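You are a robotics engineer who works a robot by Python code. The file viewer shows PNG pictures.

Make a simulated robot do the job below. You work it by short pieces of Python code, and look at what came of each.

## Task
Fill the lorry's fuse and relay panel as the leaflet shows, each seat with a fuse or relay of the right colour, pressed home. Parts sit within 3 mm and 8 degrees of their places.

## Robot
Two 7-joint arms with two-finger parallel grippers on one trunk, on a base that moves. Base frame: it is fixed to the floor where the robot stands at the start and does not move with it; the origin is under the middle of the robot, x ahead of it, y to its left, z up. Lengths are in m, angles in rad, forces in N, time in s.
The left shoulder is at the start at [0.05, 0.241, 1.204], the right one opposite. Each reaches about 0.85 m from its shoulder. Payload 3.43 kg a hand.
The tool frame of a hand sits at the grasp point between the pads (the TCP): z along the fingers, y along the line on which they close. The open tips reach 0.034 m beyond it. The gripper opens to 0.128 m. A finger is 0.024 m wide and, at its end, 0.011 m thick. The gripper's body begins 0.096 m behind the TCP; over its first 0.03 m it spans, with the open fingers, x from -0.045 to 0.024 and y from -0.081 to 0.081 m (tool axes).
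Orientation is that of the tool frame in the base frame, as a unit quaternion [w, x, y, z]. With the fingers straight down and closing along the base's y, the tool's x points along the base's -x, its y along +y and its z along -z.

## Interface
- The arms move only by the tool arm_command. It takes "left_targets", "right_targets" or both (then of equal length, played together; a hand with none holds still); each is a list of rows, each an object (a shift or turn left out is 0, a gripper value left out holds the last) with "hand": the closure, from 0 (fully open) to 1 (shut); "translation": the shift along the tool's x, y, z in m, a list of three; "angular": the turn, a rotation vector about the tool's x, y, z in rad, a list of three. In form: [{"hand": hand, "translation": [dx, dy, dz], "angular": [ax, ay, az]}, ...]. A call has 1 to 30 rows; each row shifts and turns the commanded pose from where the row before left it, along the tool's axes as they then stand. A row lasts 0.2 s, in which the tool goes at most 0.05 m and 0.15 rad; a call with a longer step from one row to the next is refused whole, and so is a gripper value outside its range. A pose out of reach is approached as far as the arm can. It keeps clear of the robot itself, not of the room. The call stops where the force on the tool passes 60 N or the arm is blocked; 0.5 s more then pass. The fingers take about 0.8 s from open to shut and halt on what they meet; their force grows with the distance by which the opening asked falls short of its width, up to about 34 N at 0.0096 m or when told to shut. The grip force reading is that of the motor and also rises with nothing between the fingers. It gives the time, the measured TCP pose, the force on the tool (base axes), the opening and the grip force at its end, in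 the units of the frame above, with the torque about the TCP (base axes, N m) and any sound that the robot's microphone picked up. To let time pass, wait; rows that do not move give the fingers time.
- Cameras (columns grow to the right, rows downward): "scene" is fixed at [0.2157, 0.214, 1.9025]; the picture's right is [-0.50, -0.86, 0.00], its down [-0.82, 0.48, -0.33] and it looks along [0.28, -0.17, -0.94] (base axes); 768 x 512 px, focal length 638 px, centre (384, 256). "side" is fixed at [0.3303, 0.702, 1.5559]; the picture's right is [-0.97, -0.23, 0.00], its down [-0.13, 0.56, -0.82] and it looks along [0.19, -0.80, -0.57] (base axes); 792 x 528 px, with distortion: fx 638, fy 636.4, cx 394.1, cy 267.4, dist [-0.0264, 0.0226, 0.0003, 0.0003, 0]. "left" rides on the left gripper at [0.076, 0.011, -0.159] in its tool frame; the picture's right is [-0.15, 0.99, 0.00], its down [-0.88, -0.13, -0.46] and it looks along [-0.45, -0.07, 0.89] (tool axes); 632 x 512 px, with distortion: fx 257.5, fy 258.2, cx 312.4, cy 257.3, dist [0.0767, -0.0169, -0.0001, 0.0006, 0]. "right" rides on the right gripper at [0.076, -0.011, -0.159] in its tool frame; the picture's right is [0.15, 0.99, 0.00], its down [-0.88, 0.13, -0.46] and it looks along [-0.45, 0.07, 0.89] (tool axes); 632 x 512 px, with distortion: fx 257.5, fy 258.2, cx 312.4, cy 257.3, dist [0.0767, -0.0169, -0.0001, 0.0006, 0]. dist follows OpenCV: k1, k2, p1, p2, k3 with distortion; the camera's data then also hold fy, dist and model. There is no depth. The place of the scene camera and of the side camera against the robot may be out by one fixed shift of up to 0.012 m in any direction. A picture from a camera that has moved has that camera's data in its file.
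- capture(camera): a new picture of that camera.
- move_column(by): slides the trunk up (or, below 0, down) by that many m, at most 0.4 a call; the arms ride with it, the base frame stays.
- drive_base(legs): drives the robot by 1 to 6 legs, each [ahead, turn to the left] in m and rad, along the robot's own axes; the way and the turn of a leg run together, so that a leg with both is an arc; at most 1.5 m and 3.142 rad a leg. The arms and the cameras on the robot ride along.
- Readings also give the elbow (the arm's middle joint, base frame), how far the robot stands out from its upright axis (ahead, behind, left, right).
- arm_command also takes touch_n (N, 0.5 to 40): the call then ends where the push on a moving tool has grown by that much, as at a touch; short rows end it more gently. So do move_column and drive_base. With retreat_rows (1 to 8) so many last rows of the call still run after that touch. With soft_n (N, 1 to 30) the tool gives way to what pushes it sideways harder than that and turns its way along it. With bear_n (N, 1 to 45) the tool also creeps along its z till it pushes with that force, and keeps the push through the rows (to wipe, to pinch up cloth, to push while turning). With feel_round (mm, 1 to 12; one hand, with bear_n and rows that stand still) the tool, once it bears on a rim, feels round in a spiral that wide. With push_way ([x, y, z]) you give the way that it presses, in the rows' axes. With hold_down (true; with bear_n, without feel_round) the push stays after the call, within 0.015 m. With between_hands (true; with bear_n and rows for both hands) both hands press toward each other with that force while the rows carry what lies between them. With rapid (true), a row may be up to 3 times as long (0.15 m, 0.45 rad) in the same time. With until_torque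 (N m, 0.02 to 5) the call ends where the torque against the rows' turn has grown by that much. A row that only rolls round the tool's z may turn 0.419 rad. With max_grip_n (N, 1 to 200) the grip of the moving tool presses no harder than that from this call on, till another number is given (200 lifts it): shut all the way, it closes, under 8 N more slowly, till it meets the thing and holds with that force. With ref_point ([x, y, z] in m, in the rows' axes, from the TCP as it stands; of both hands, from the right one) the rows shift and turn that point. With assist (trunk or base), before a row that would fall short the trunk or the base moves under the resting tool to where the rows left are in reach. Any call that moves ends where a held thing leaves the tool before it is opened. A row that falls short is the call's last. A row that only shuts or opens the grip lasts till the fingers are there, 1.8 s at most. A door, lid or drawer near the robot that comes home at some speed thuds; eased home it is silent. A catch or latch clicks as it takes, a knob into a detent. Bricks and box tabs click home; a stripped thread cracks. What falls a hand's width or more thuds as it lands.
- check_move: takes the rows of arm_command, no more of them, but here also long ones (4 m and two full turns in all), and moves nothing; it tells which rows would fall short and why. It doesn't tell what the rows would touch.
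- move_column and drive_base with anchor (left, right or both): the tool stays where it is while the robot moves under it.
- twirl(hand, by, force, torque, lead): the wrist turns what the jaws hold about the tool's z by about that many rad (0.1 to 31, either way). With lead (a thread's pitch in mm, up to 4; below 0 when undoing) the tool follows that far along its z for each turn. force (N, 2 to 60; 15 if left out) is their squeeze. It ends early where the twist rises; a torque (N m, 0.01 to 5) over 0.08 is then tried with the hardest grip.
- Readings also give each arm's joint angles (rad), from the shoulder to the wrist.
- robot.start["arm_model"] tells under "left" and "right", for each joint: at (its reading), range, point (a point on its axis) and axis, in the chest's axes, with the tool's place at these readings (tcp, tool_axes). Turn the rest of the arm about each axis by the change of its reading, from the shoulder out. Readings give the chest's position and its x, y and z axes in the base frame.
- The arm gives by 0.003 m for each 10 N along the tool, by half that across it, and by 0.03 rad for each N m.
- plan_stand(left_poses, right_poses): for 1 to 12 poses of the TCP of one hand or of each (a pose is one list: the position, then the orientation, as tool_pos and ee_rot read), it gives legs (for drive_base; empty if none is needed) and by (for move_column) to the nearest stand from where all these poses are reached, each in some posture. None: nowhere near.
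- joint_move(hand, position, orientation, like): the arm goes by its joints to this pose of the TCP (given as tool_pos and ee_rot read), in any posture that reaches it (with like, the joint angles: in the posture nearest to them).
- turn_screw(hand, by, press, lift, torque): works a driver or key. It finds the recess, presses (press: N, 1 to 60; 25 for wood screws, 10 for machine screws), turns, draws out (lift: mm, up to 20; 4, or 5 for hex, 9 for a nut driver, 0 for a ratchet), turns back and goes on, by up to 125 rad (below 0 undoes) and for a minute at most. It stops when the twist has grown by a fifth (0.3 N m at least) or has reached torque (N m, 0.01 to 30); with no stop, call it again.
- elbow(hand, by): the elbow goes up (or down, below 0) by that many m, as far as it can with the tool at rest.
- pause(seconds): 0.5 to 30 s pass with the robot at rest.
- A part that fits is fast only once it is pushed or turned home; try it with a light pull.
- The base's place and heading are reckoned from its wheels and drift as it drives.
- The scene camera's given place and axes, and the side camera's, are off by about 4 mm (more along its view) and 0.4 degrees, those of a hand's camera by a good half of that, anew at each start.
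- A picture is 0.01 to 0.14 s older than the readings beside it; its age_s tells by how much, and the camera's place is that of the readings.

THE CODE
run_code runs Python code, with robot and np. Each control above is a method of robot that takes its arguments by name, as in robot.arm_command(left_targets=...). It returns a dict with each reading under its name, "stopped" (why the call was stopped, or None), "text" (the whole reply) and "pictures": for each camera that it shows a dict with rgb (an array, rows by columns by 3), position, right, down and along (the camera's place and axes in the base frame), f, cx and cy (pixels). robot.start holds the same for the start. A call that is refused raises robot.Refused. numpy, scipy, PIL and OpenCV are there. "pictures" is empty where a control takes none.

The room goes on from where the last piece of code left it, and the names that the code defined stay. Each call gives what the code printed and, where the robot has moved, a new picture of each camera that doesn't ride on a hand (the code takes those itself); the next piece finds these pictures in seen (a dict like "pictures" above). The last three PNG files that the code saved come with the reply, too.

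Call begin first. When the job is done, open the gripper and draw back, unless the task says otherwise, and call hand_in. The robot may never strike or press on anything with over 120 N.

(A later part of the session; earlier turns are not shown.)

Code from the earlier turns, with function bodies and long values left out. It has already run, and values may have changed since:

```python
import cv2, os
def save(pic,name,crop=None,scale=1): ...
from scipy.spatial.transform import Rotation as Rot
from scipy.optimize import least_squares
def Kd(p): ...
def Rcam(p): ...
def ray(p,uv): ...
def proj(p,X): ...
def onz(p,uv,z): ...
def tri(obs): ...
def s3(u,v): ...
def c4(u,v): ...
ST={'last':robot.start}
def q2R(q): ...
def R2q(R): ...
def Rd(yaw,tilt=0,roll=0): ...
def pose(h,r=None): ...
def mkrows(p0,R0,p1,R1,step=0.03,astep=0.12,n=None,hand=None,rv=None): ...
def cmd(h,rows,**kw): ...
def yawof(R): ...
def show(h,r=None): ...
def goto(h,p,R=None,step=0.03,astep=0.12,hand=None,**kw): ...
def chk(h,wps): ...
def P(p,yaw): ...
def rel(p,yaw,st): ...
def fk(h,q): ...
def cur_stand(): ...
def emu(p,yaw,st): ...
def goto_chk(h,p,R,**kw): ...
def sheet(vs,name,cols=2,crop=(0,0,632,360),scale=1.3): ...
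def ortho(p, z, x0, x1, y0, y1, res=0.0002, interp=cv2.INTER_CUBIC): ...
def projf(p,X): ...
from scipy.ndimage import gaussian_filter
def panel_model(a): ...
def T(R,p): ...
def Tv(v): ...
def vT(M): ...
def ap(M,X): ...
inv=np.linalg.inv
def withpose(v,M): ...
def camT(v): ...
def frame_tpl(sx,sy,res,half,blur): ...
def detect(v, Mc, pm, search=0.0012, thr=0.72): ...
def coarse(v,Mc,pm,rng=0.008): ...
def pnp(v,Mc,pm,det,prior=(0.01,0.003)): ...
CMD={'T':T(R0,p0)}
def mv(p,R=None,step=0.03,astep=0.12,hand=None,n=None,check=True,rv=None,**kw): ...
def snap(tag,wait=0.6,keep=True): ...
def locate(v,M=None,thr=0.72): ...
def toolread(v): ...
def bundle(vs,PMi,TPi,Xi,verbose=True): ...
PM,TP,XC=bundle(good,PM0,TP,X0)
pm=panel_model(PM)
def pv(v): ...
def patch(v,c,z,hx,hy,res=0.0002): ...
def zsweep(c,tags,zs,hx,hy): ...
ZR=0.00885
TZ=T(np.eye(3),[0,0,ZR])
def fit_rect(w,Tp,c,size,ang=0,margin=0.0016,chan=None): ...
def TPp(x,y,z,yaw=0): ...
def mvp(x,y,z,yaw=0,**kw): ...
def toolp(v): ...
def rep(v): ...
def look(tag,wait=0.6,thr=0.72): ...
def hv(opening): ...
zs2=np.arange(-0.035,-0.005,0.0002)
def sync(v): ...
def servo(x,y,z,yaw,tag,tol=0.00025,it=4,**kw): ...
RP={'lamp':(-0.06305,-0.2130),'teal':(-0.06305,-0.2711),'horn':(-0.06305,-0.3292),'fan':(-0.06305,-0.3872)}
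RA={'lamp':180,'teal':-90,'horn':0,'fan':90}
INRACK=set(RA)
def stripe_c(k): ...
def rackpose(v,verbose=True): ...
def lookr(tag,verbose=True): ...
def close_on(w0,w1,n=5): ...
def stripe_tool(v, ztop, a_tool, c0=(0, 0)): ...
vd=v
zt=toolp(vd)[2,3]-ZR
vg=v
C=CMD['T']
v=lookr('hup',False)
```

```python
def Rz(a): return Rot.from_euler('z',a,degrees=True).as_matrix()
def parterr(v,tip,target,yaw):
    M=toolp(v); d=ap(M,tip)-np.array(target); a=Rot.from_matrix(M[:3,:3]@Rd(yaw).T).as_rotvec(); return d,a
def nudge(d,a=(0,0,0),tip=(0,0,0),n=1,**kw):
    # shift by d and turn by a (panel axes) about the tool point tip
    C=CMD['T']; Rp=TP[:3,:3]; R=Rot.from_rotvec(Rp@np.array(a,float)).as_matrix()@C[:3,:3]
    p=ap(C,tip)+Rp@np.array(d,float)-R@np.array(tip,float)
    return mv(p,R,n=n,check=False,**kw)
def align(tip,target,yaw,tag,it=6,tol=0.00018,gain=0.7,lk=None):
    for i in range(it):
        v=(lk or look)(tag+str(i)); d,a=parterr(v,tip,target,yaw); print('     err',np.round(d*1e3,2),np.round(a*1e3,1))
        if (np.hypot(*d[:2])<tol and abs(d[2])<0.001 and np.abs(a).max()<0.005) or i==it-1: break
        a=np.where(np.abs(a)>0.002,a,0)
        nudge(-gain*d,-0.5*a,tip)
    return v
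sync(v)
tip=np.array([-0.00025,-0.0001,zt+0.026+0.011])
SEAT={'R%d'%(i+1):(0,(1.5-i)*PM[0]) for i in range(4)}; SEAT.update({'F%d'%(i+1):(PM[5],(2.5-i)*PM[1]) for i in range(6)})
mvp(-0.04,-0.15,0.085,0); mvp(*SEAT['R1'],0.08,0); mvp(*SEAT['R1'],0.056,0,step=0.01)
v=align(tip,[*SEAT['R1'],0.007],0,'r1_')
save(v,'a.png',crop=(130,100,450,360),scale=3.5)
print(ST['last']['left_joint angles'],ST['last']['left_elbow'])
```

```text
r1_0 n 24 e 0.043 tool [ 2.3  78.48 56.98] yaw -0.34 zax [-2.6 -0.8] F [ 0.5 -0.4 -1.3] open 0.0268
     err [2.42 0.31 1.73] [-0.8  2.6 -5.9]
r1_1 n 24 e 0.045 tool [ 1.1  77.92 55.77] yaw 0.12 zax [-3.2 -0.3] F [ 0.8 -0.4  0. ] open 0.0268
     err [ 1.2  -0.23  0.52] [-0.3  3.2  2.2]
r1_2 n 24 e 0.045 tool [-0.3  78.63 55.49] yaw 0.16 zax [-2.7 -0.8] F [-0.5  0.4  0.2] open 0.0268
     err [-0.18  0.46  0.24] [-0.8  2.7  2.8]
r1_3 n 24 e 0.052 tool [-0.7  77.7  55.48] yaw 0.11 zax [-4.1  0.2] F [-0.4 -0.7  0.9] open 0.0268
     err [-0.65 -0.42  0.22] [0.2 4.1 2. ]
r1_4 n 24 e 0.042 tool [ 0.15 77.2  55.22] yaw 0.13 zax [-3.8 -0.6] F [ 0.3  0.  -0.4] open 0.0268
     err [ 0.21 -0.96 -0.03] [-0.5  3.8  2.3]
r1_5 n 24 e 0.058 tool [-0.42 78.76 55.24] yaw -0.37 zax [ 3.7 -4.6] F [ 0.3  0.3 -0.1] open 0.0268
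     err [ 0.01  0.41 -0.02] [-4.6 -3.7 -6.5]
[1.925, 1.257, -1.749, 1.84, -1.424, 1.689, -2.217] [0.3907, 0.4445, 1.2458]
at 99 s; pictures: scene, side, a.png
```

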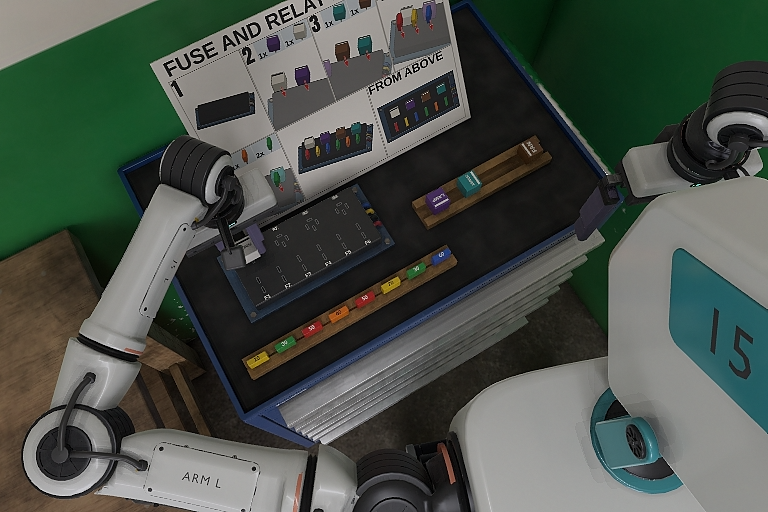

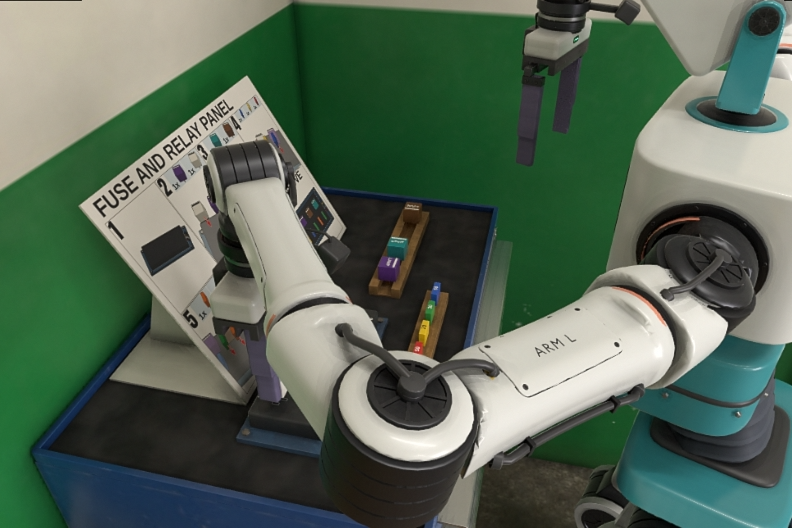

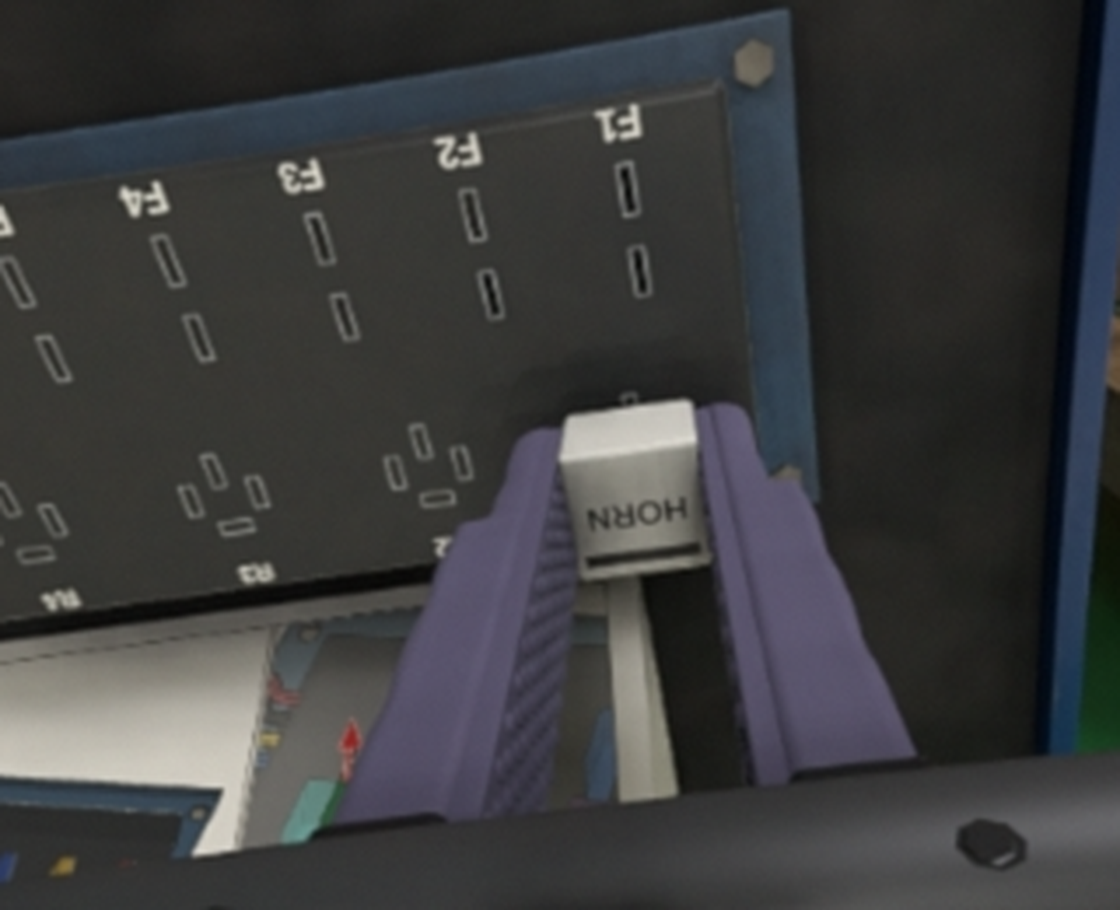

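```python
def st(tag,target,yaw):
    v=look(tag); d,a=parterr(v,tip,[*target,0],yaw); print('     tip',np.round(d*1e3,2),np.round(a*1e3,1),'T',ST['last']['left_ft_torque']); return v,d,a
def down(dz,touch,step=0.001):
    C=CMD['T'].copy(); p0=pose('left')[0]; n=int(np.ceil(abs(dz)/step))
    r=cmd('left',mkrows(C[:3,3],C[:3,:3],C[:3,3]-dz*TP[:3,2],C[:3,:3],n=n),touch_n=touch)
    moved=dz if not r['stopped'] else float(p0[2]-pose('left')[0][2])
    C[:3,3]-=moved*TP[:3,2]; CMD['T']=C
    extra=[l for l in r['text'].split('\n') if not l.startswith(('left_','right_','clock','trunk','robot x','stands','chest','stop'))]
    if extra: print('   TEXT',extra)
    return r
down(0.005,3); v,d,a=st('d1',SEAT['R1'],0)
```

```text
TEXT ["left joints allow a turn about the tool's z of: [0.698, -5.236]"]
d1 n 24 e 0.045 tool [-0.51 78.7  50.53] yaw -0.35 zax [ 4.  -4.3] F [-0.2  0.7 -0.4] open 0.0268
     tip [-0.06  0.36  2.28] [-4.3 -4.1 -6.1] T [0.01, 0.0, -0.02]
at 101 s; pictures: scene, side
```

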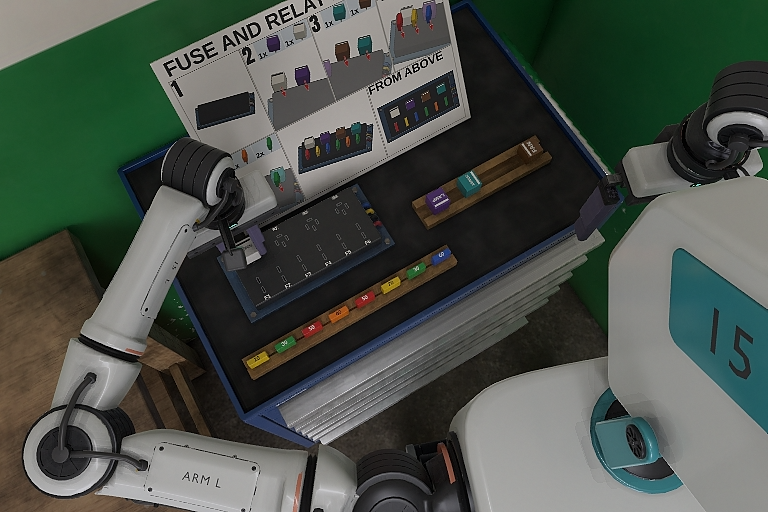

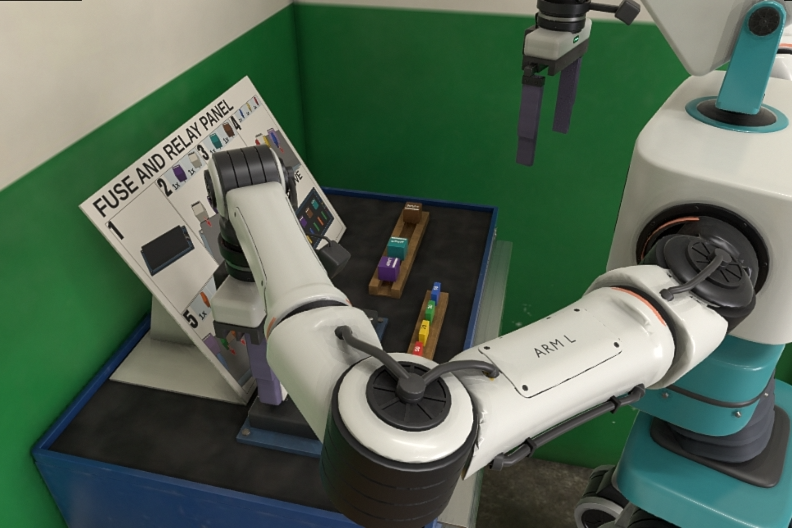

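```python
down(0.008,4); v,d,a=st('d2',SEAT['R1'],0); stripe_tool(v,zt,180)
save(v,'a.png',crop=(130,100,450,360),scale=3.5)
```

```text
STOPPED stopped in row 8 (left hand): the force on the tool changed by as much as was asked; the commanded pose now lies on the row's line, as far along as the tool got
   TEXT ["left joints allow a turn about the tool's z of: [0.698, -5.236]"]
d2 n 24 e 0.052 tool [-0.46 78.41 44.66] yaw -0.37 zax [ 4.  -4.3] F [ 0.5 -0.1 -0.3] open 0.0268
     tip [-0.02  0.07 -3.59] [-4.3 -4.1 -6.5] T [0.0, -0.03, 0.02]
   in hand: centre [-0.28  1.31] ang 180.32 size [ 2.54 27.  ] e 0.160
at 104 s; pictures: scene, side, a.png
```

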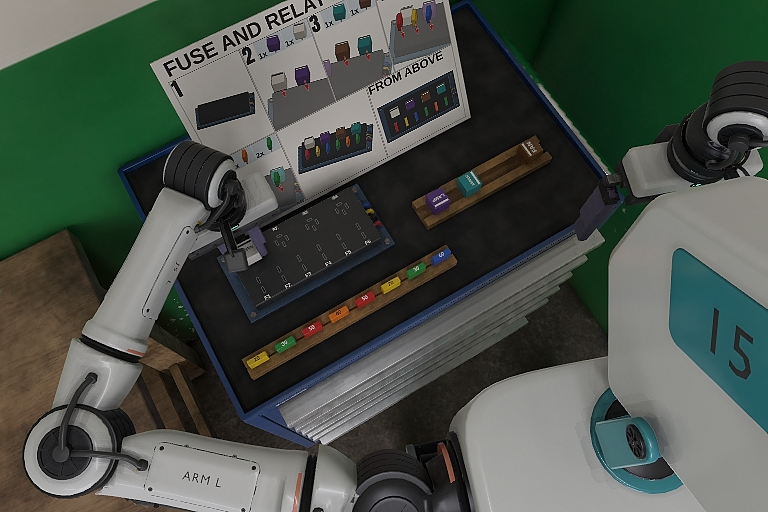

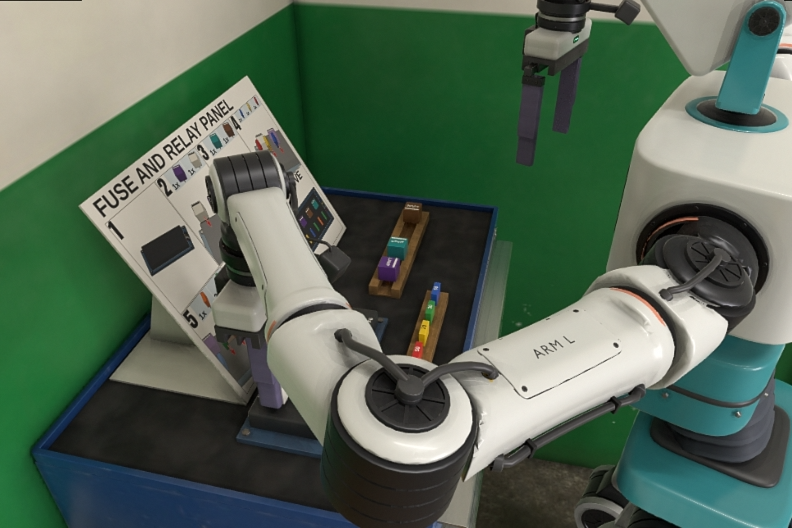

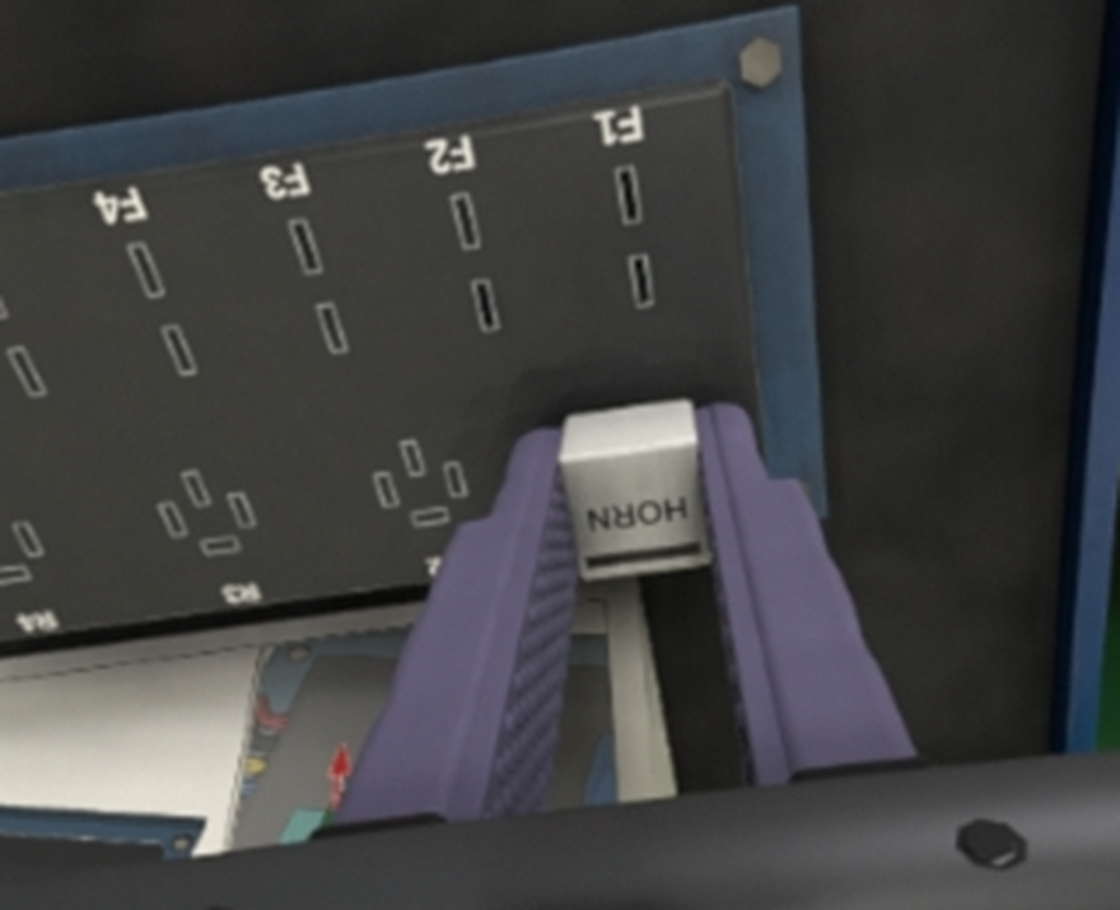

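```python
def texts(r):
    return [l for l in r['text'].split('\n') if not l.startswith(('left_','left joints','right_','right joints','clock','trunk','robot x','stands','chest','stops so'))]
def push(dz,n=2):
    C=CMD['T'].copy()
    r=cmd('left',mkrows(C[:3,3],C[:3,:3],C[:3,3]-dz*TP[:3,2],C[:3,:3],n=n)); C[:3,3]-=dz*TP[:3,2]; CMD['T']=C
    if texts(r): print('   TEXT',texts(r))
    return r
for i in range(5):
    push(0.0015); v,d,a=st('e%d'%i,SEAT['R1'],0)
    if v['F'][2]>24: break
```

```text
e0 n 24 e 0.048 tool [-0.51 78.4  44.65] yaw -0.37 zax [ 5.  -4.1] F [0.8 0.6 2.2] open 0.0268
     tip [-0.02  0.07 -3.6 ] [-4.1 -5.  -6.5] T [0.01, -0.01, 0.01]
e1 n 24 e 0.051 tool [-0.48 78.53 44.63] yaw -0.40 zax [ 4.5 -6.5] F [-0.2 -0.8  4.5] open 0.0268
     tip [-0.02  0.09 -3.62] [-6.5 -4.5 -7. ] T [-0.04, 0.06, -0.02]
e2 n 24 e 0.048 tool [-0.56 78.39 44.21] yaw -0.35 zax [ 6.2 -4.4] F [0.  1.3 5.5] open 0.0268
     tip [-0.01  0.04 -4.04] [-4.4 -6.2 -6.1] T [0.06, 0.0, 0.01]
e3 n 24 e 0.042 tool [-0.56 78.35 42.98] yaw -0.36 zax [ 6.5 -4.5] F [0.  0.6 7.4] open 0.0268
     tip [ 0.01  0.   -5.27] [-4.4 -6.5 -6.3] T [0.06, 0.02, -0.04]
e4 n 24 e 0.041 tool [-0.47 78.48 42.55] yaw -0.41 zax [ 5.1 -7.1] F [-1.1 -0.6  9.9] open 0.0268
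     tip [ 0.03  0.01 -5.7 ] [-7.1 -5.1 -7.2] T [0.02, 0.11, 0.03]
at 110 s; pictures: scene, side
```

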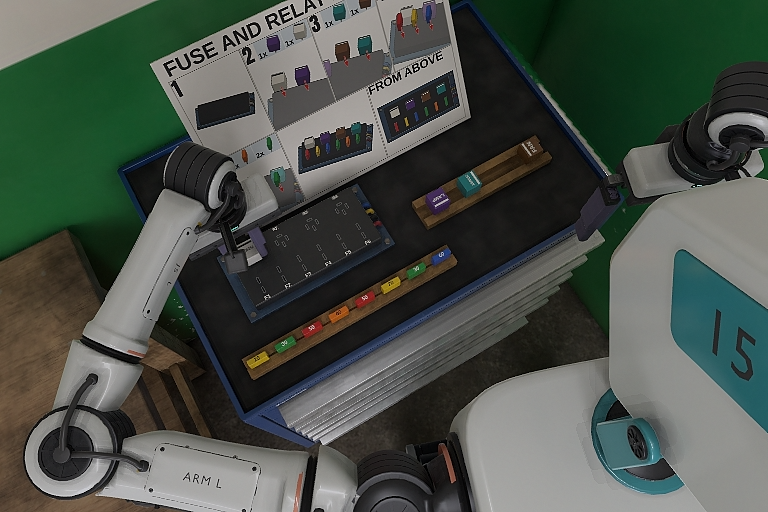

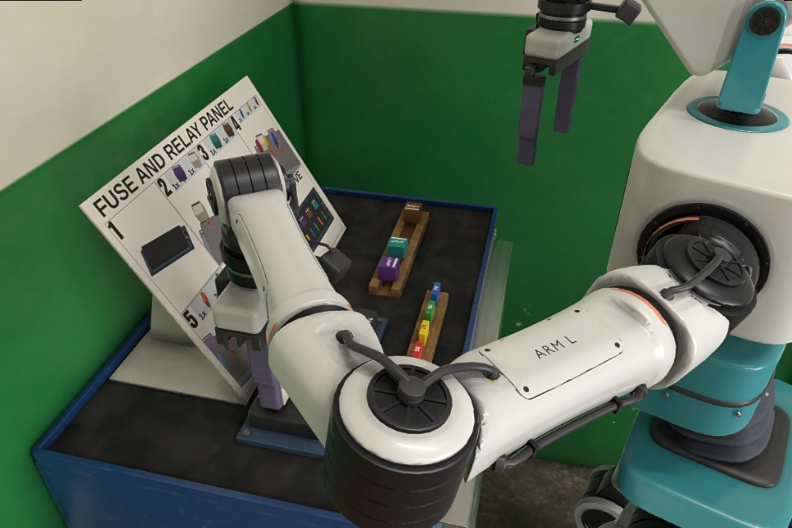

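```python
def slip(v,ref,ztop,hx=0.012,hy=0.010):
    # shift of the part's top (in tool x,y at the top's height) between two pictures
    def pt(u,m):
        return ortho(withpose(u,XC),ztop,-hx-m,hx+m,-hy-m,hy+m,0.0001).astype(np.float32).mean(2)
    a=pt(ref,0); b=pt(v,0.004); a=a-gaussian_filter(a,20); b=b-gaussian_filter(b,20)
    cc=cv2.matchTemplate(b,a,cv2.TM_CCOEFF_NORMED); i,j=np.unravel_index(cc.argmax(),cc.shape)
    return np.round(np.array([40-i,40-j])*0.1,2),round(float(cc.max()),2)
for i in range(8):
    push(0.002); v,d,a=st('f%d'%i,SEAT['R1'],0); print('     slip',slip(v,vg,zt))
    if v['F'][2]>26: break
```

```text
f0 n 24 e 0.039 tool [-0.51 78.47 42.13] yaw -0.41 zax [ 6.2 -7. ] F [-1.7  1.1 11.9] open 0.0268
     tip [ 0.04 -0.   -6.12] [-7.  -6.2 -7.2] T [0.02, 0.09, 0.02]
     slip (array([-0.1,  0. ]), 0.96)
f1 n 24 e 0.036 tool [-0.72 78.54 41.55] yaw -0.41 zax [10.3 -8.4] F [-0.1 -0.5 14. ] open 0.0268
     tip [ 0.03  0.   -6.7 ] [ -8.4 -10.3  -7.2] T [0.03, 0.02, 0.03]
     slip (array([-0.1,  0. ]), 0.96)
   TEXT ['heard: snap']
f2 n 24 e 0.052 tool [-0.58 78.46 38.64] yaw -0.41 zax [ 7.4 -5.8] F [-1.9 -0.6 11.1] open 0.0268
     tip [ 0.03  0.04 -9.61] [-5.8 -7.4 -7.1] T [0.02, 0.0, 0.0]
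     slip (array([-0.1,  0. ]), 0.96)
f3 n 24 e 0.038 tool [-0.65 78.28 37.23] yaw -0.37 zax [ 8.5 -2.6] F [ 0.7 -1.1 12.8] open 0.0268
     tip [  0.01   0.03 -11.02] [-2.5 -8.5 -6.5] T [0.02, 0.01, -0.03]
     slip (array([-0.1,  0. ]), 0.96)
f4 n 24 e 0.036 tool [-0.53 78.2  37.14] yaw -0.38 zax [ 5.9 -1. ] F [-0.8  1.  17.5] open 0.0268
     tip [  0.     0.02 -11.11] [-1.  -5.9 -6.6] T [0.08, 0.11, -0.02]
     slip (array([-0.1,  0. ]), 0.96)
f5 n 24 e 0.036 tool [-0.51 78.19 37.13] yaw -0.38 zax [ 5.6 -0.9] F [-0.7  2.3 22.5] open 0.0268
     tip [  0.01   0.02 -11.13] [-0.8 -5.6 -6.6] T [0.09, 0.21, -0.02]
     slip (array([-0.1,  0. ]), 0.96)
f6 n 24 e 0.035 tool [-0.5  78.17 37.1 ] yaw -0.38 zax [ 5.4 -0.7] F [-1.6  2.6 25.9] open 0.0268
     tip [  0.01   0.01 -11.15] [-0.7 -5.4 -6.6] T [0.12, 0.22, -0.03]
     slip (array([-0.1,  0. ]), 0.96)
f7 n 24 e 0.035 tool [-0.51 78.17 37.11] yaw -0.37 zax [ 5.7 -0.5] F [-2.3  3.2 30.7] open 0.0268
     tip [  0.01   0.01 -11.15] [-0.5 -5.7 -6.5] T [0.12, 0.3, -0.02]
     slip (array([-0.1,  0. ]), 0.96)
at 120 s; pictures: scene, side
```

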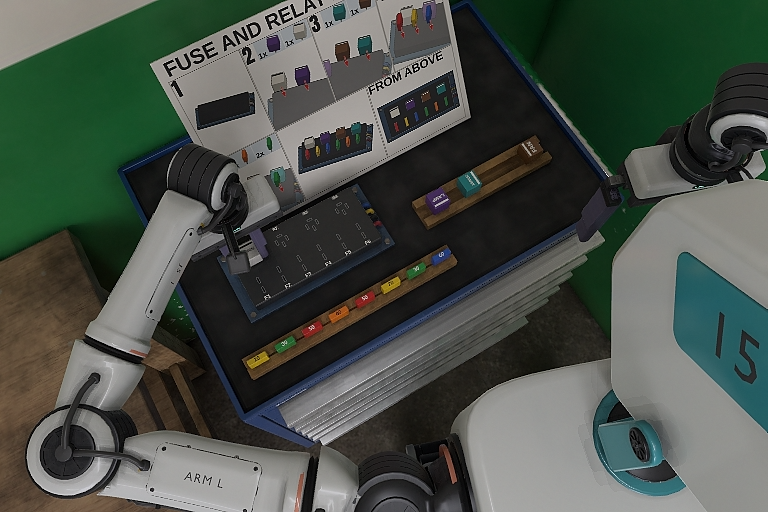

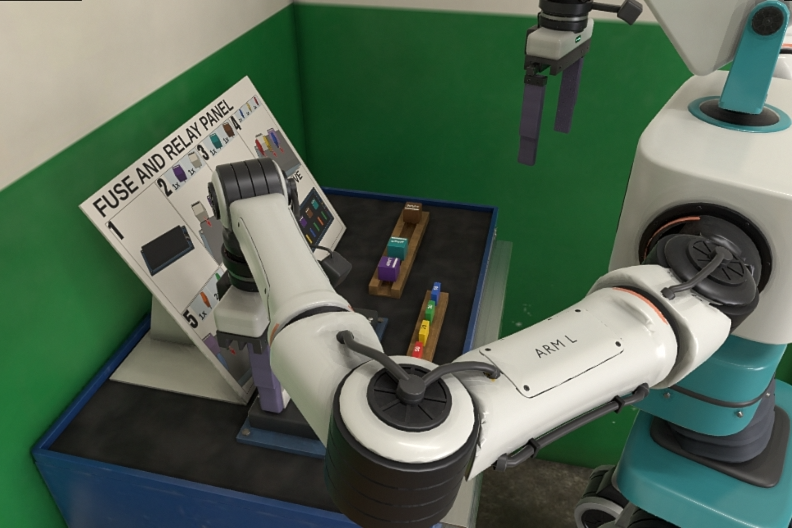

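```python
def unload(target=2.5):
    for i in range(6):
        r=robot.pause(seconds=0.5); ST['last']=r; F=r['left_wrist_force'][2]
        if F<target+1: break
        push(-min(0.008,(F-target)/2600),n=3)
    print('   unloaded',r['left_wrist_force'])
def release(w_part,w_open,zup=0.085):
    cmd('left',[{'hand':hv(w)} for w in np.linspace(w_part-0.006,w_open,4)]+[{}]*3); show('left')
    v=look('rel'); sync(v); M=toolp(v)
    C=CMD['T']; mv(C[:3,3]+0.03*TP[:3,2],step=0.008); show('left')
    C=CMD['T']; mv(C[:3,3]+(zup-M[2,3]-0.03)*TP[:3,2]); return v
unload(); v,d,a=st('u',SEAT['R1'],0)
vr=release(0.028,0.040)
v=look('after1'); sync(v)
print(fit_rect(pv(v),T(np.eye(3),[0,0,0.026]),(0.0095,SEAT['R1'][1]),(0.003,0.024),0))
sheet([vr,v],'a.png',crop=(130,100,450,360),scale=2.4)
```

```text
unloaded [-1.4, -1.4, 2.0]
u n 24 e 0.037 tool [-0.33 78.24 37.07] yaw -0.39 zax [ 1.8 -1.7] F [-1.6 -2.4  3.1] open 0.0268
     tip [  0.01   0.03 -11.18] [-1.7 -1.8 -6.8] T [-0.05, 0.02, 0.01]
left t 127.9 p [0.5851 0.2149 1.0299] yaw -0.80 z [ 0.004 -0.    -1.   ] F [-0.6, -0.7, 0.3] T [-0.03, -0.01, 0.05] open 0.0397 g 0.0
rel n 24 e 0.060 tool [-0.31 78.75 35.87] yaw -0.36 zax [ 1.5 -1. ] F [-0.4 -0.1 -0.8] open 0.0397
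left t 129.7 p [0.5842 0.2154 1.0617] yaw -0.80 z [ 0.006 -0.002 -1.   ] F [-1.1, -0.6, 0.4] T [0.0, -0.02, 0.0] open 0.0397 g 0.1
after1 n 24 e 0.050 tool [-0.97 78.62 85.35] yaw -0.35 zax [ 1.2 -0.5] F [ 0.2 -0.7  0.3] open 0.0397
(array([0.0095, 0.0779]), np.float64(-0.0014106245736429193), array([0.0024, 0.024 ]), np.float64(0.0790724670170962))
at 131 s; pictures: scene, side, a.png
```

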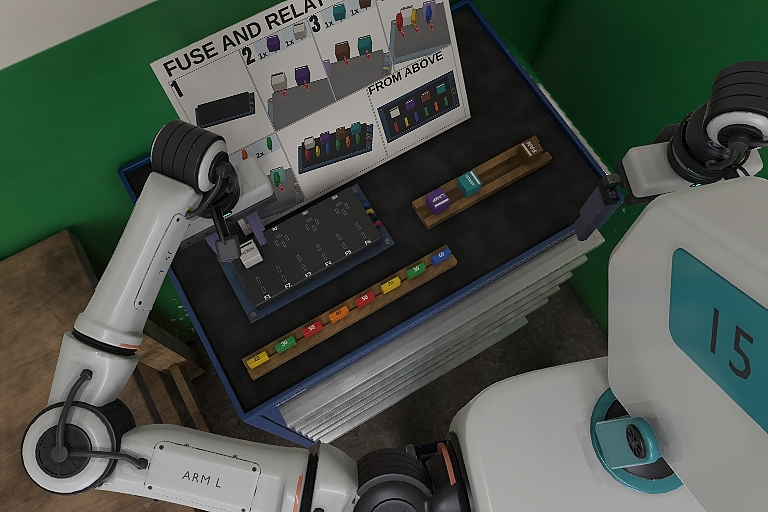

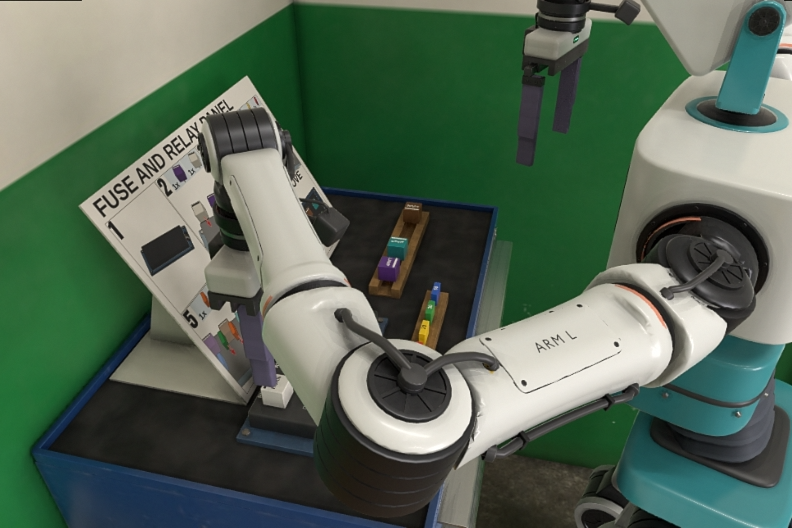

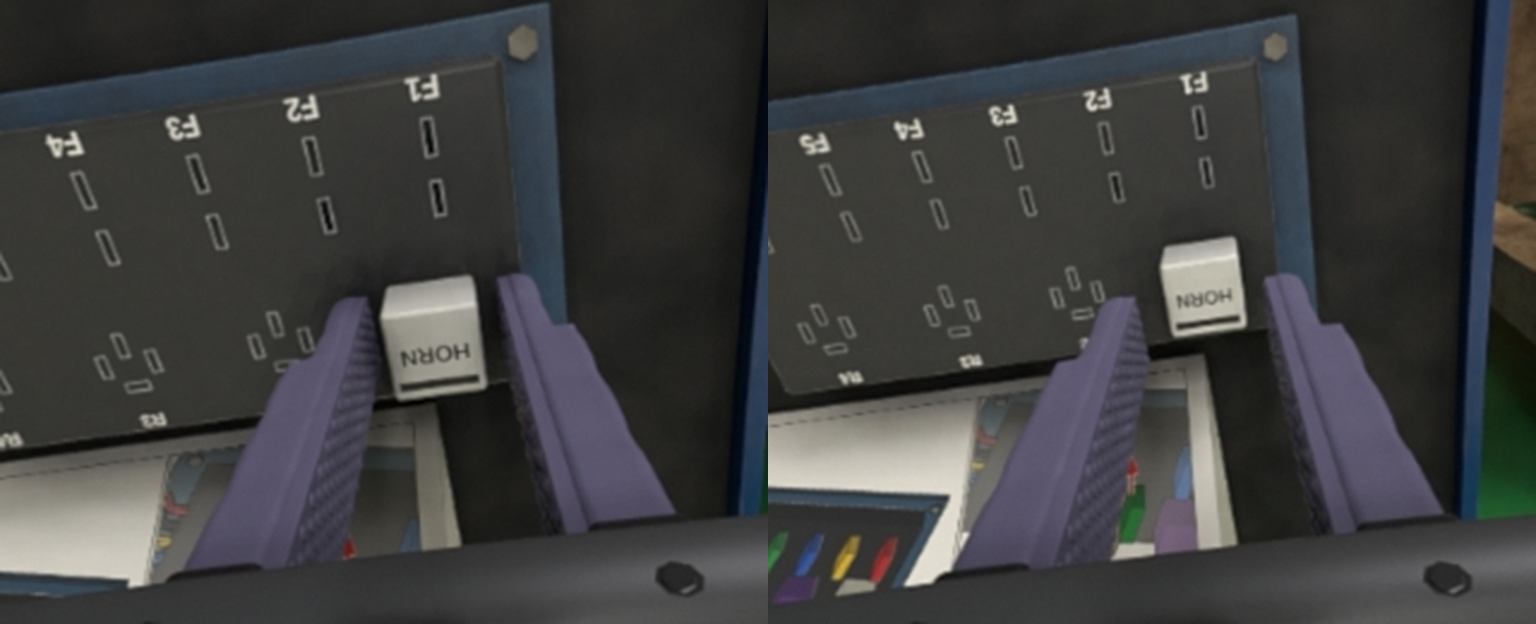

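```python
def pick_relay(k,yaw):
    global zt,vg,tip,a_tool
    v=lookr(k+'_a',False); sync(v)
    mvp(*RP[k],0.056,yaw,step=0.015)
    v=align(np.array([0,0,.034]),[*RP[k],0.022],yaw,k+'_h',it=3,tol=0.0006,lk=lambda t:lookr(t,False))
    z=toolp(v)[2,3]
    r=down(z-0.0208,4,step=0.005)
    if r['stopped']: raise Exception('touched')
    v=lookr(k+'_d'); d,a=parterr(v,np.array([0,0,.025]),[*RP[k],0],yaw); print('   err',d*1e3)
    zt=toolp(v)[2,3]-ZR
    u=Rd(yaw).T@np.array([np.cos(np.radians(RA[k])),np.sin(np.radians(RA[k])),0]); a_tool=round(np.degrees(np.arctan2(u[1],u[0])))
    print('zt',zt,'a_tool',a_tool); stripe_tool(v,zt,a_tool); return v
def grip_relay(k):
    global vg,tip
    close_on(0.038,0.022); INRACK.discard(k)
    vg=lookr(k+'_g',False); c,an=stripe_tool(vg,zt,a_tool); sync(vg)
    C=CMD['T']; mv(C[:3,3]+0.025*TP[:3,2],step=0.005); show('left')
    C=CMD['T']; mv(C[:3,3]+0.045*TP[:3,2])
    v=lookr(k+'_u',False); c2,an=stripe_tool(v,zt,a_tool); print('slip',slip(v,vg,zt)); sync(v)
    tip=np.array([c[0],c[1],zt+0.037]); return v
mvp(-0.04,-0.05,0.095,60,hand=hv(0.044)); mvp(*RP['lamp'],0.09,180)
v=pick_relay('lamp',180)
save(v,'a.png',crop=(100,60,632,360),scale=2.5)
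```

```text
lamp_a n 22 e 0.000 tool [ -62.63 -213.13   89.97] yaw -179.65 zax [ 8.4 -0.9] F [ 0.1 -0.1  0.3] open 0.0441
lamp_h0 n 16 e 0.000 tool [ -64.17 -213.66   54.97] yaw 179.84 zax [2.7 2.2] F [ 0.   0.  -0.2] open 0.0441
     err [-1.02 -0.58 -1.03] [ 2.2 -2.7 -2.8]
lamp_h1 n 16 e 0.000 tool [ -62.28 -213.07   55.83] yaw 179.83 zax [-4.8  0.4] F [-0.1 -0.8 -0.9] open 0.0441
     err [ 0.6  -0.06 -0.17] [ 0.4  4.8 -3. ]
lamp_h2 n 16 e 0.000 tool [ -62.3  -213.1    55.81] yaw 179.82 zax [-4.8  0.5] F [-0.1 -0.8  0.1] open 0.0441
     err [ 0.59 -0.09 -0.19] [ 0.4  4.8 -3.1]
   TEXT ["left joints allow a turn about the tool's z of: [4.538, -1.745]"]
   teal [0.32 0.85] -89.95 [ 3.21 24.31] 0.039 True
   lamp [0.36 0.85] 180.03 [ 3.42 24.12] 0.059 True
   fan [0.49 1.07] 90.15 [ 3.28 24.39] 0.032 True
lamp_d n 10 e 0.000 tool [ -62.61 -212.47   20.88] yaw 179.82 zax [-4.9  0.4] F [-0.2  0.9  0.4] open 0.0441
   err [ 0.3144  0.5412 -4.1214]
zt 0.012028245120063698 a_tool 180
   in hand: centre [-0.3   0.46] ang 179.85 size [ 3.42 24.15] e 0.063
at 144 s; pictures: scene, side, a.png
```

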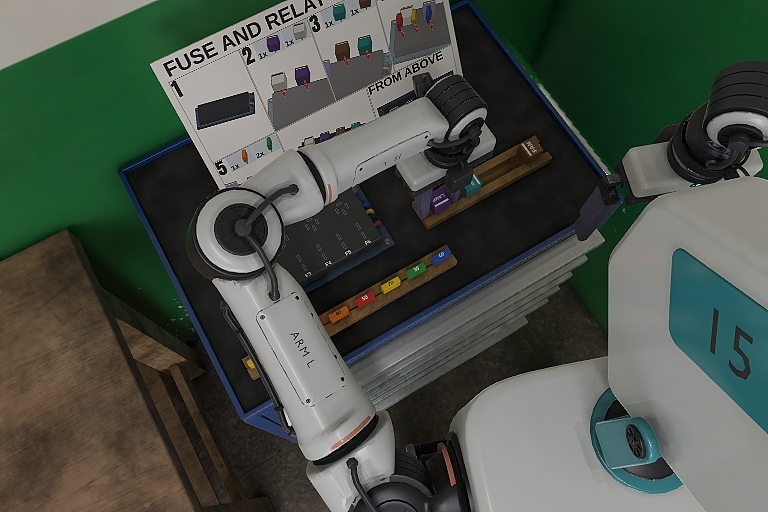

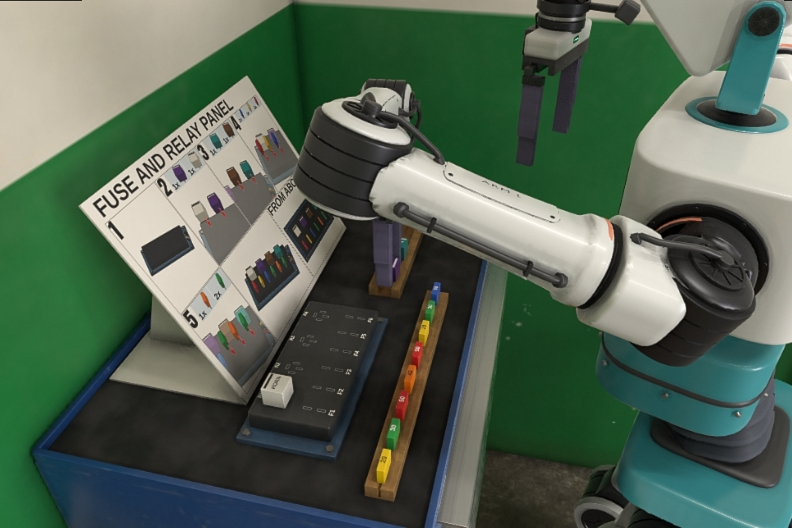

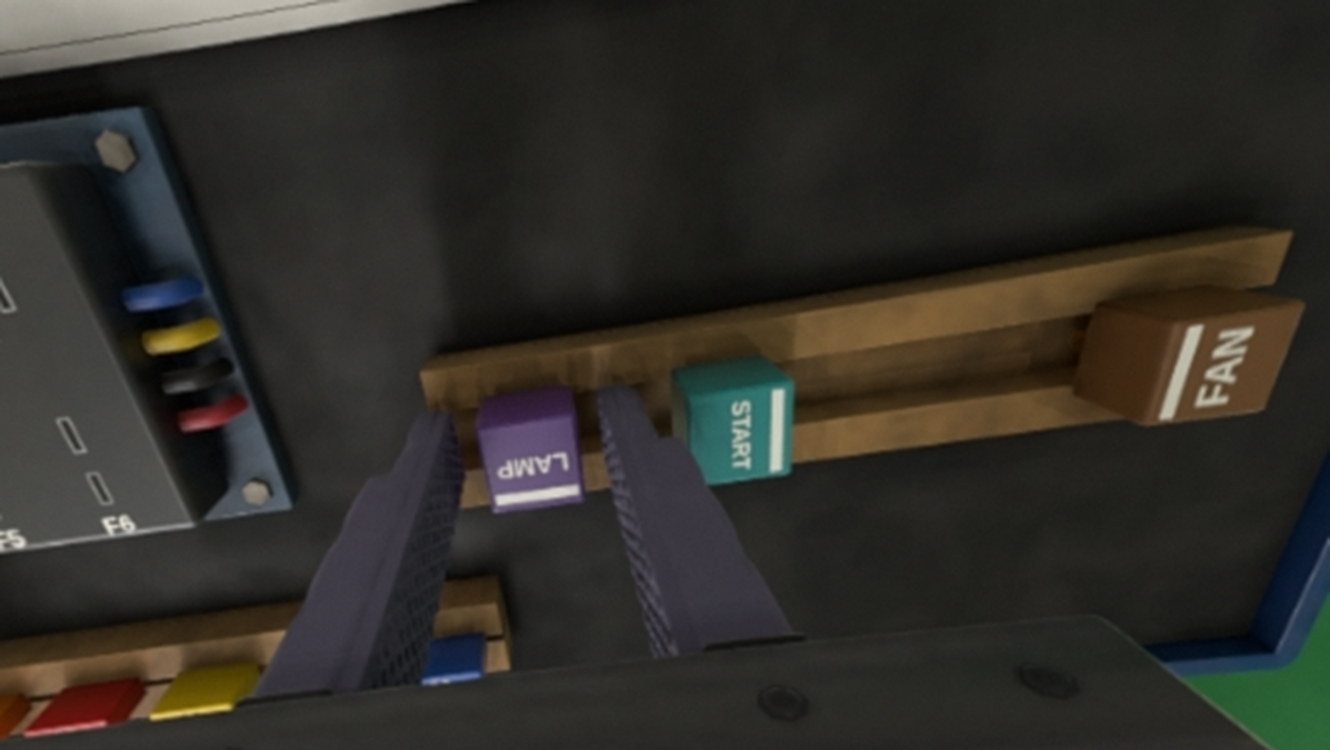

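```python
v=grip_relay('lamp')
mvp(-0.04,-0.10,0.095,90); mvp(*SEAT['R2'],0.092,0)
def hover(seat,yaw,h=0.004):
    v=look(seat+'_a'); sync(v); d,a=parterr(v,tip,[*SEAT[seat],0.012],yaw)
    nudge(-d,-a,tip,n=max(1,int(abs(d[2])/0.008)+1))
    v=look(seat+'_b'); d,a=parterr(v,tip,[*SEAT[seat],h],yaw); print('     err',np.round(d*1e3,2),np.round(a*1e3,1))
    nudge(-d*np.array([.6,.6,1]),(0,0,0),tip,n=3)
    for i in range(5):
        v=look(seat+'_c%d'%i); d,a=parterr(v,tip,[*SEAT[seat],h],yaw); print('     err',np.round(d*1e3,2),np.round(a*1e3,1))
        if np.abs(d[:2]).max()<0.00035 and np.abs(a).max()<0.012: break
        nudge(-0.55*d*np.array([1,1,0]),np.where(np.abs(a)>0.01,-0.5*a,0),tip)
    return v
v=hover('R2',0); print(slip(v,vg,zt)); save(v,'a.png',crop=(130,100,450,360),scale=3.5)
```

```text
left t 146.9 p [ 0.5208 -0.075   1.0145] yaw 179.43 z [-0.006  0.    -1.   ] F [-0.2, 0.7, 0.0] T [-0.03, -0.04, 0.02] open 0.0267 g 34.1
lamp_g n 10 e 0.000 tool [ -62.59 -212.4    20.89] yaw 179.83 zax [-5.1  0.1] F [ 0.  -0.3 -0.6] open 0.0267
   in hand: centre [-0.31 -0.13] ang 179.75 size [ 3.56 23.98] e 0.068
left t 149.1 p [ 0.5211 -0.0767  1.0401] yaw 179.43 z [-0.006  0.    -1.   ] F [-0.5, -0.5, -1.2] T [0.01, -0.02, 0.01] open 0.0267 g 33.9
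lamp_u n 22 e 0.000 tool [ -62.24 -213.36   91.57] yaw 179.81 zax [-4.5  0.6] F [ 0.3  0.1 -0.3] open 0.0267
   in hand: centre [-0.31 -0.12] ang 179.74 size [ 3.52 23.96] e 0.068
slip (array([-0.1,  0. ]), 0.93)
R2_a n 23 e 0.072 tool [-1.02 27.42 91.6 ] yaw 0.34 zax [ 1.1 -0.8] F [ 0.4 -0.5 -0.5] open 0.0267
R2_b n 20 e 0.056 tool [-0.59 25.67 60.94] yaw -0.15 zax [ 1.  -1.3] F [-0.1 -1.2 -1. ] open 0.0267
     err [-0.23 -0.54  7.91] [-1.3 -1.  -2.6]
R2_c0 n 20 e 0.054 tool [-0.8  26.98 53.23] yaw -0.14 zax [ 0.2 -2.2] F [-0.8 -0.8 -0.7] open 0.0267
     err [-0.47  0.73  0.2 ] [-2.2 -0.2 -2.4]
R2_c1 n 20 e 0.056 tool [ 0.05 26.34 53.13] yaw -0.16 zax [ 0.4 -1.6] F [-0.7  0.1  0.2] open 0.0267
     err [0.39 0.12 0.1 ] [-1.6 -0.4 -2.7]
R2_c2 n 20 e 0.059 tool [ 0.1  26.45 53.13] yaw -0.14 zax [ 0.3 -1.9] F [ 0.2 -0.9 -0.3] open 0.0267
     err [0.43 0.22 0.1 ] [-1.9 -0.3 -2.5]
R2_c3 n 20 e 0.059 tool [-0.46 25.52 52.16] yaw -0.15 zax [ 1.  -0.7] F [0.5 0.5 0.3] open 0.0267
     err [-0.1  -0.65 -0.87] [-0.7 -1.  -2.6]
R2_c4 n 20 e 0.058 tool [-0.45 25.56 52.19] yaw -0.14 zax [ 1.2 -0.8] F [0.7 0.2 0.4] open 0.0267
     err [-0.08 -0.62 -0.84] [-0.8 -1.2 -2.5]
(array([-0.1,  0. ]), 0.93)
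at 165 s; pictures: scene, side, a.png
```

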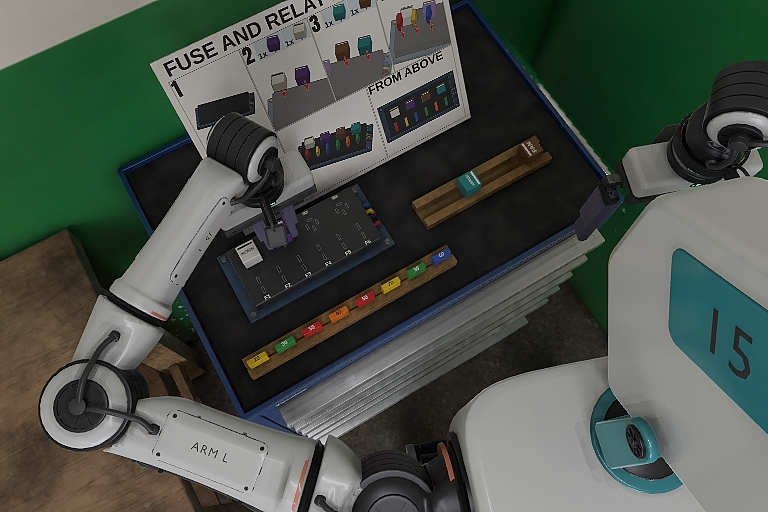

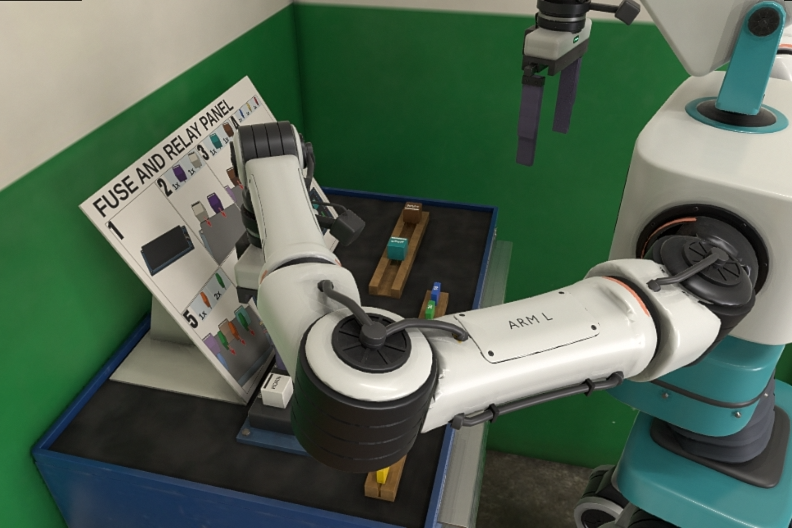

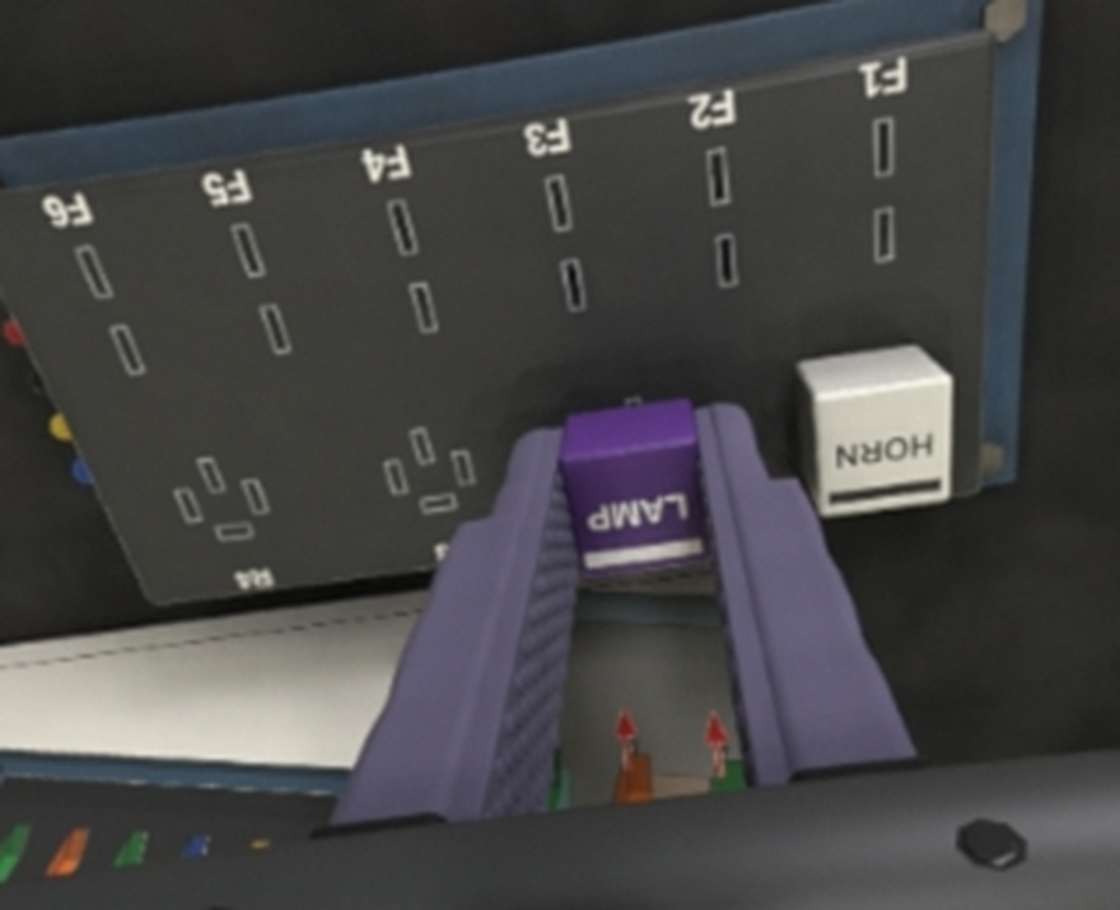

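```python
def enter(seat,yaw,inz=-0.0022):
    for k in range(4):
        v,d,a=st(seat+'_p%d'%k,SEAT[seat],yaw)
        if d[2]<inz: return True
        if d[2]>0.0008 and np.abs(d[:2]).max()<0.0007:
            down(d[2]+0.006,4)
        else:
            if d[2]<0.0008: nudge([0,0,0.002],n=2)
            nudge(-0.7*d*np.array([1,1,0]))
    v,d,a=st(seat+'_pe',SEAT[seat],yaw); return d[2]<inz
def press(seat,yaw,Fmax=24,hx=0.012,hy=0.010):
    last=None
    for i in range(16):
        push(0.0025); v,d,a=st(seat+'_f%d'%i,SEAT[seat],yaw); s=slip(v,vg,zt,hx,hy)
        if np.abs(s[0]).max()>0.25: print('     slip',s)
        if v['F'][2]>Fmax or np.abs(s[0]).max()>1: break
    return v,d
ok=enter('R2',0); print(ok)
if ok: v,d=press('R2',0)
```

```text
R2_p0 n 20 e 0.051 tool [-0.38 25.56 53.03] yaw -0.14 zax [ 1.1 -1.2] F [-0.1  0.4  0. ] open 0.0267
     tip [-0.01 -0.64  4.  ] [-1.2 -1.1 -2.5] T [0.02, -0.02, -0.04]
STOPPED stopped in row 11 (left hand): the force on the tool changed by as much as was asked; the commanded pose now lies on the row's line, as far along as the tool got
   TEXT ["left joints allow a turn about the tool's z of: [0.873, -5.061]"]
R2_p1 n 20 e 0.057 tool [-0.15 26.31 45.25] yaw -0.16 zax [ 0.7 -2.5] F [-0.2 -0.2 -1.3] open 0.0267
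     tip [ 0.2   0.04 -3.78] [-2.5 -0.7 -2.7] T [-0.04, -0.02, 0.01]
True
R2_f0 n 20 e 0.056 tool [-0.44 26.4  45.25] yaw -0.15 zax [ 6.3 -4.2] F [1.7 0.1 4.6] open 0.0267
     tip [ 0.18  0.05 -3.77] [-4.2 -6.3 -2.6] T [-0.02, -0.09, -0.05]
R2_f1 n 20 e 0.062 tool [-0.31 26.3  44.13] yaw -0.12 zax [ 3.8 -2.1] F [0.2 0.8 5.9] open 0.0267
     tip [ 0.19  0.05 -4.9 ] [-2.1 -3.8 -2.1] T [0.04, -0.01, 0.02]
R2_f2 n 20 e 0.055 tool [-0.34 26.25 42.88] yaw -0.14 zax [ 4.7 -1.7] F [ 0.4  2.1 10.7] open 0.0267
     tip [ 0.2   0.02 -6.15] [-1.7 -4.7 -2.5] T [0.06, 0.0, 0.01]
R2_f3 n 20 e 0.054 tool [-0.38 26.23 42.42] yaw -0.14 zax [ 5.4 -1.5] F [-0.6  0.9 13.3] open 0.0267
     tip [ 0.2   0.01 -6.61] [-1.5 -5.4 -2.4] T [0.12, 0.02, -0.02]
   TEXT ['heard: snap']
R2_f4 n 20 e 0.050 tool [-0.37 26.17 39.02] yaw -0.15 zax [ 5.4 -0.2] F [-1.4  0.7 11.4] open 0.0267
     tip [  0.21   0.02 -10.01] [-0.2 -5.4 -2.6] T [0.09, 0.06, 0.01]
R2_f5 n 20 e 0.057 tool [-0.39 26.16 37.94] yaw -0.13 zax [5.5 0. ] F [-1.   2.5 14.3] open 0.0267
     tip [  0.2    0.02 -11.09] [ 0.  -5.5 -2.3] T [0.11, 0.11, 0.0]
R2_f6 n 20 e 0.059 tool [-0.4  26.15 37.91] yaw -0.13 zax [5.9 0. ] F [-0.6  3.  20.3] open 0.0267
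     tip [  0.2    0.01 -11.11] [ 0.  -5.9 -2.2] T [0.17, 0.19, 0.03]
R2_f7 n 20 e 0.060 tool [-0.39 26.15 37.88] yaw -0.12 zax [ 5.8 -0.3] F [-1.4  3.4 25.3] open 0.0267
     tip [  0.21  -0.   -11.14] [-0.3 -5.8 -2. ] T [0.19, 0.24, -0.01]
at 179 s; pictures: scene, side
```

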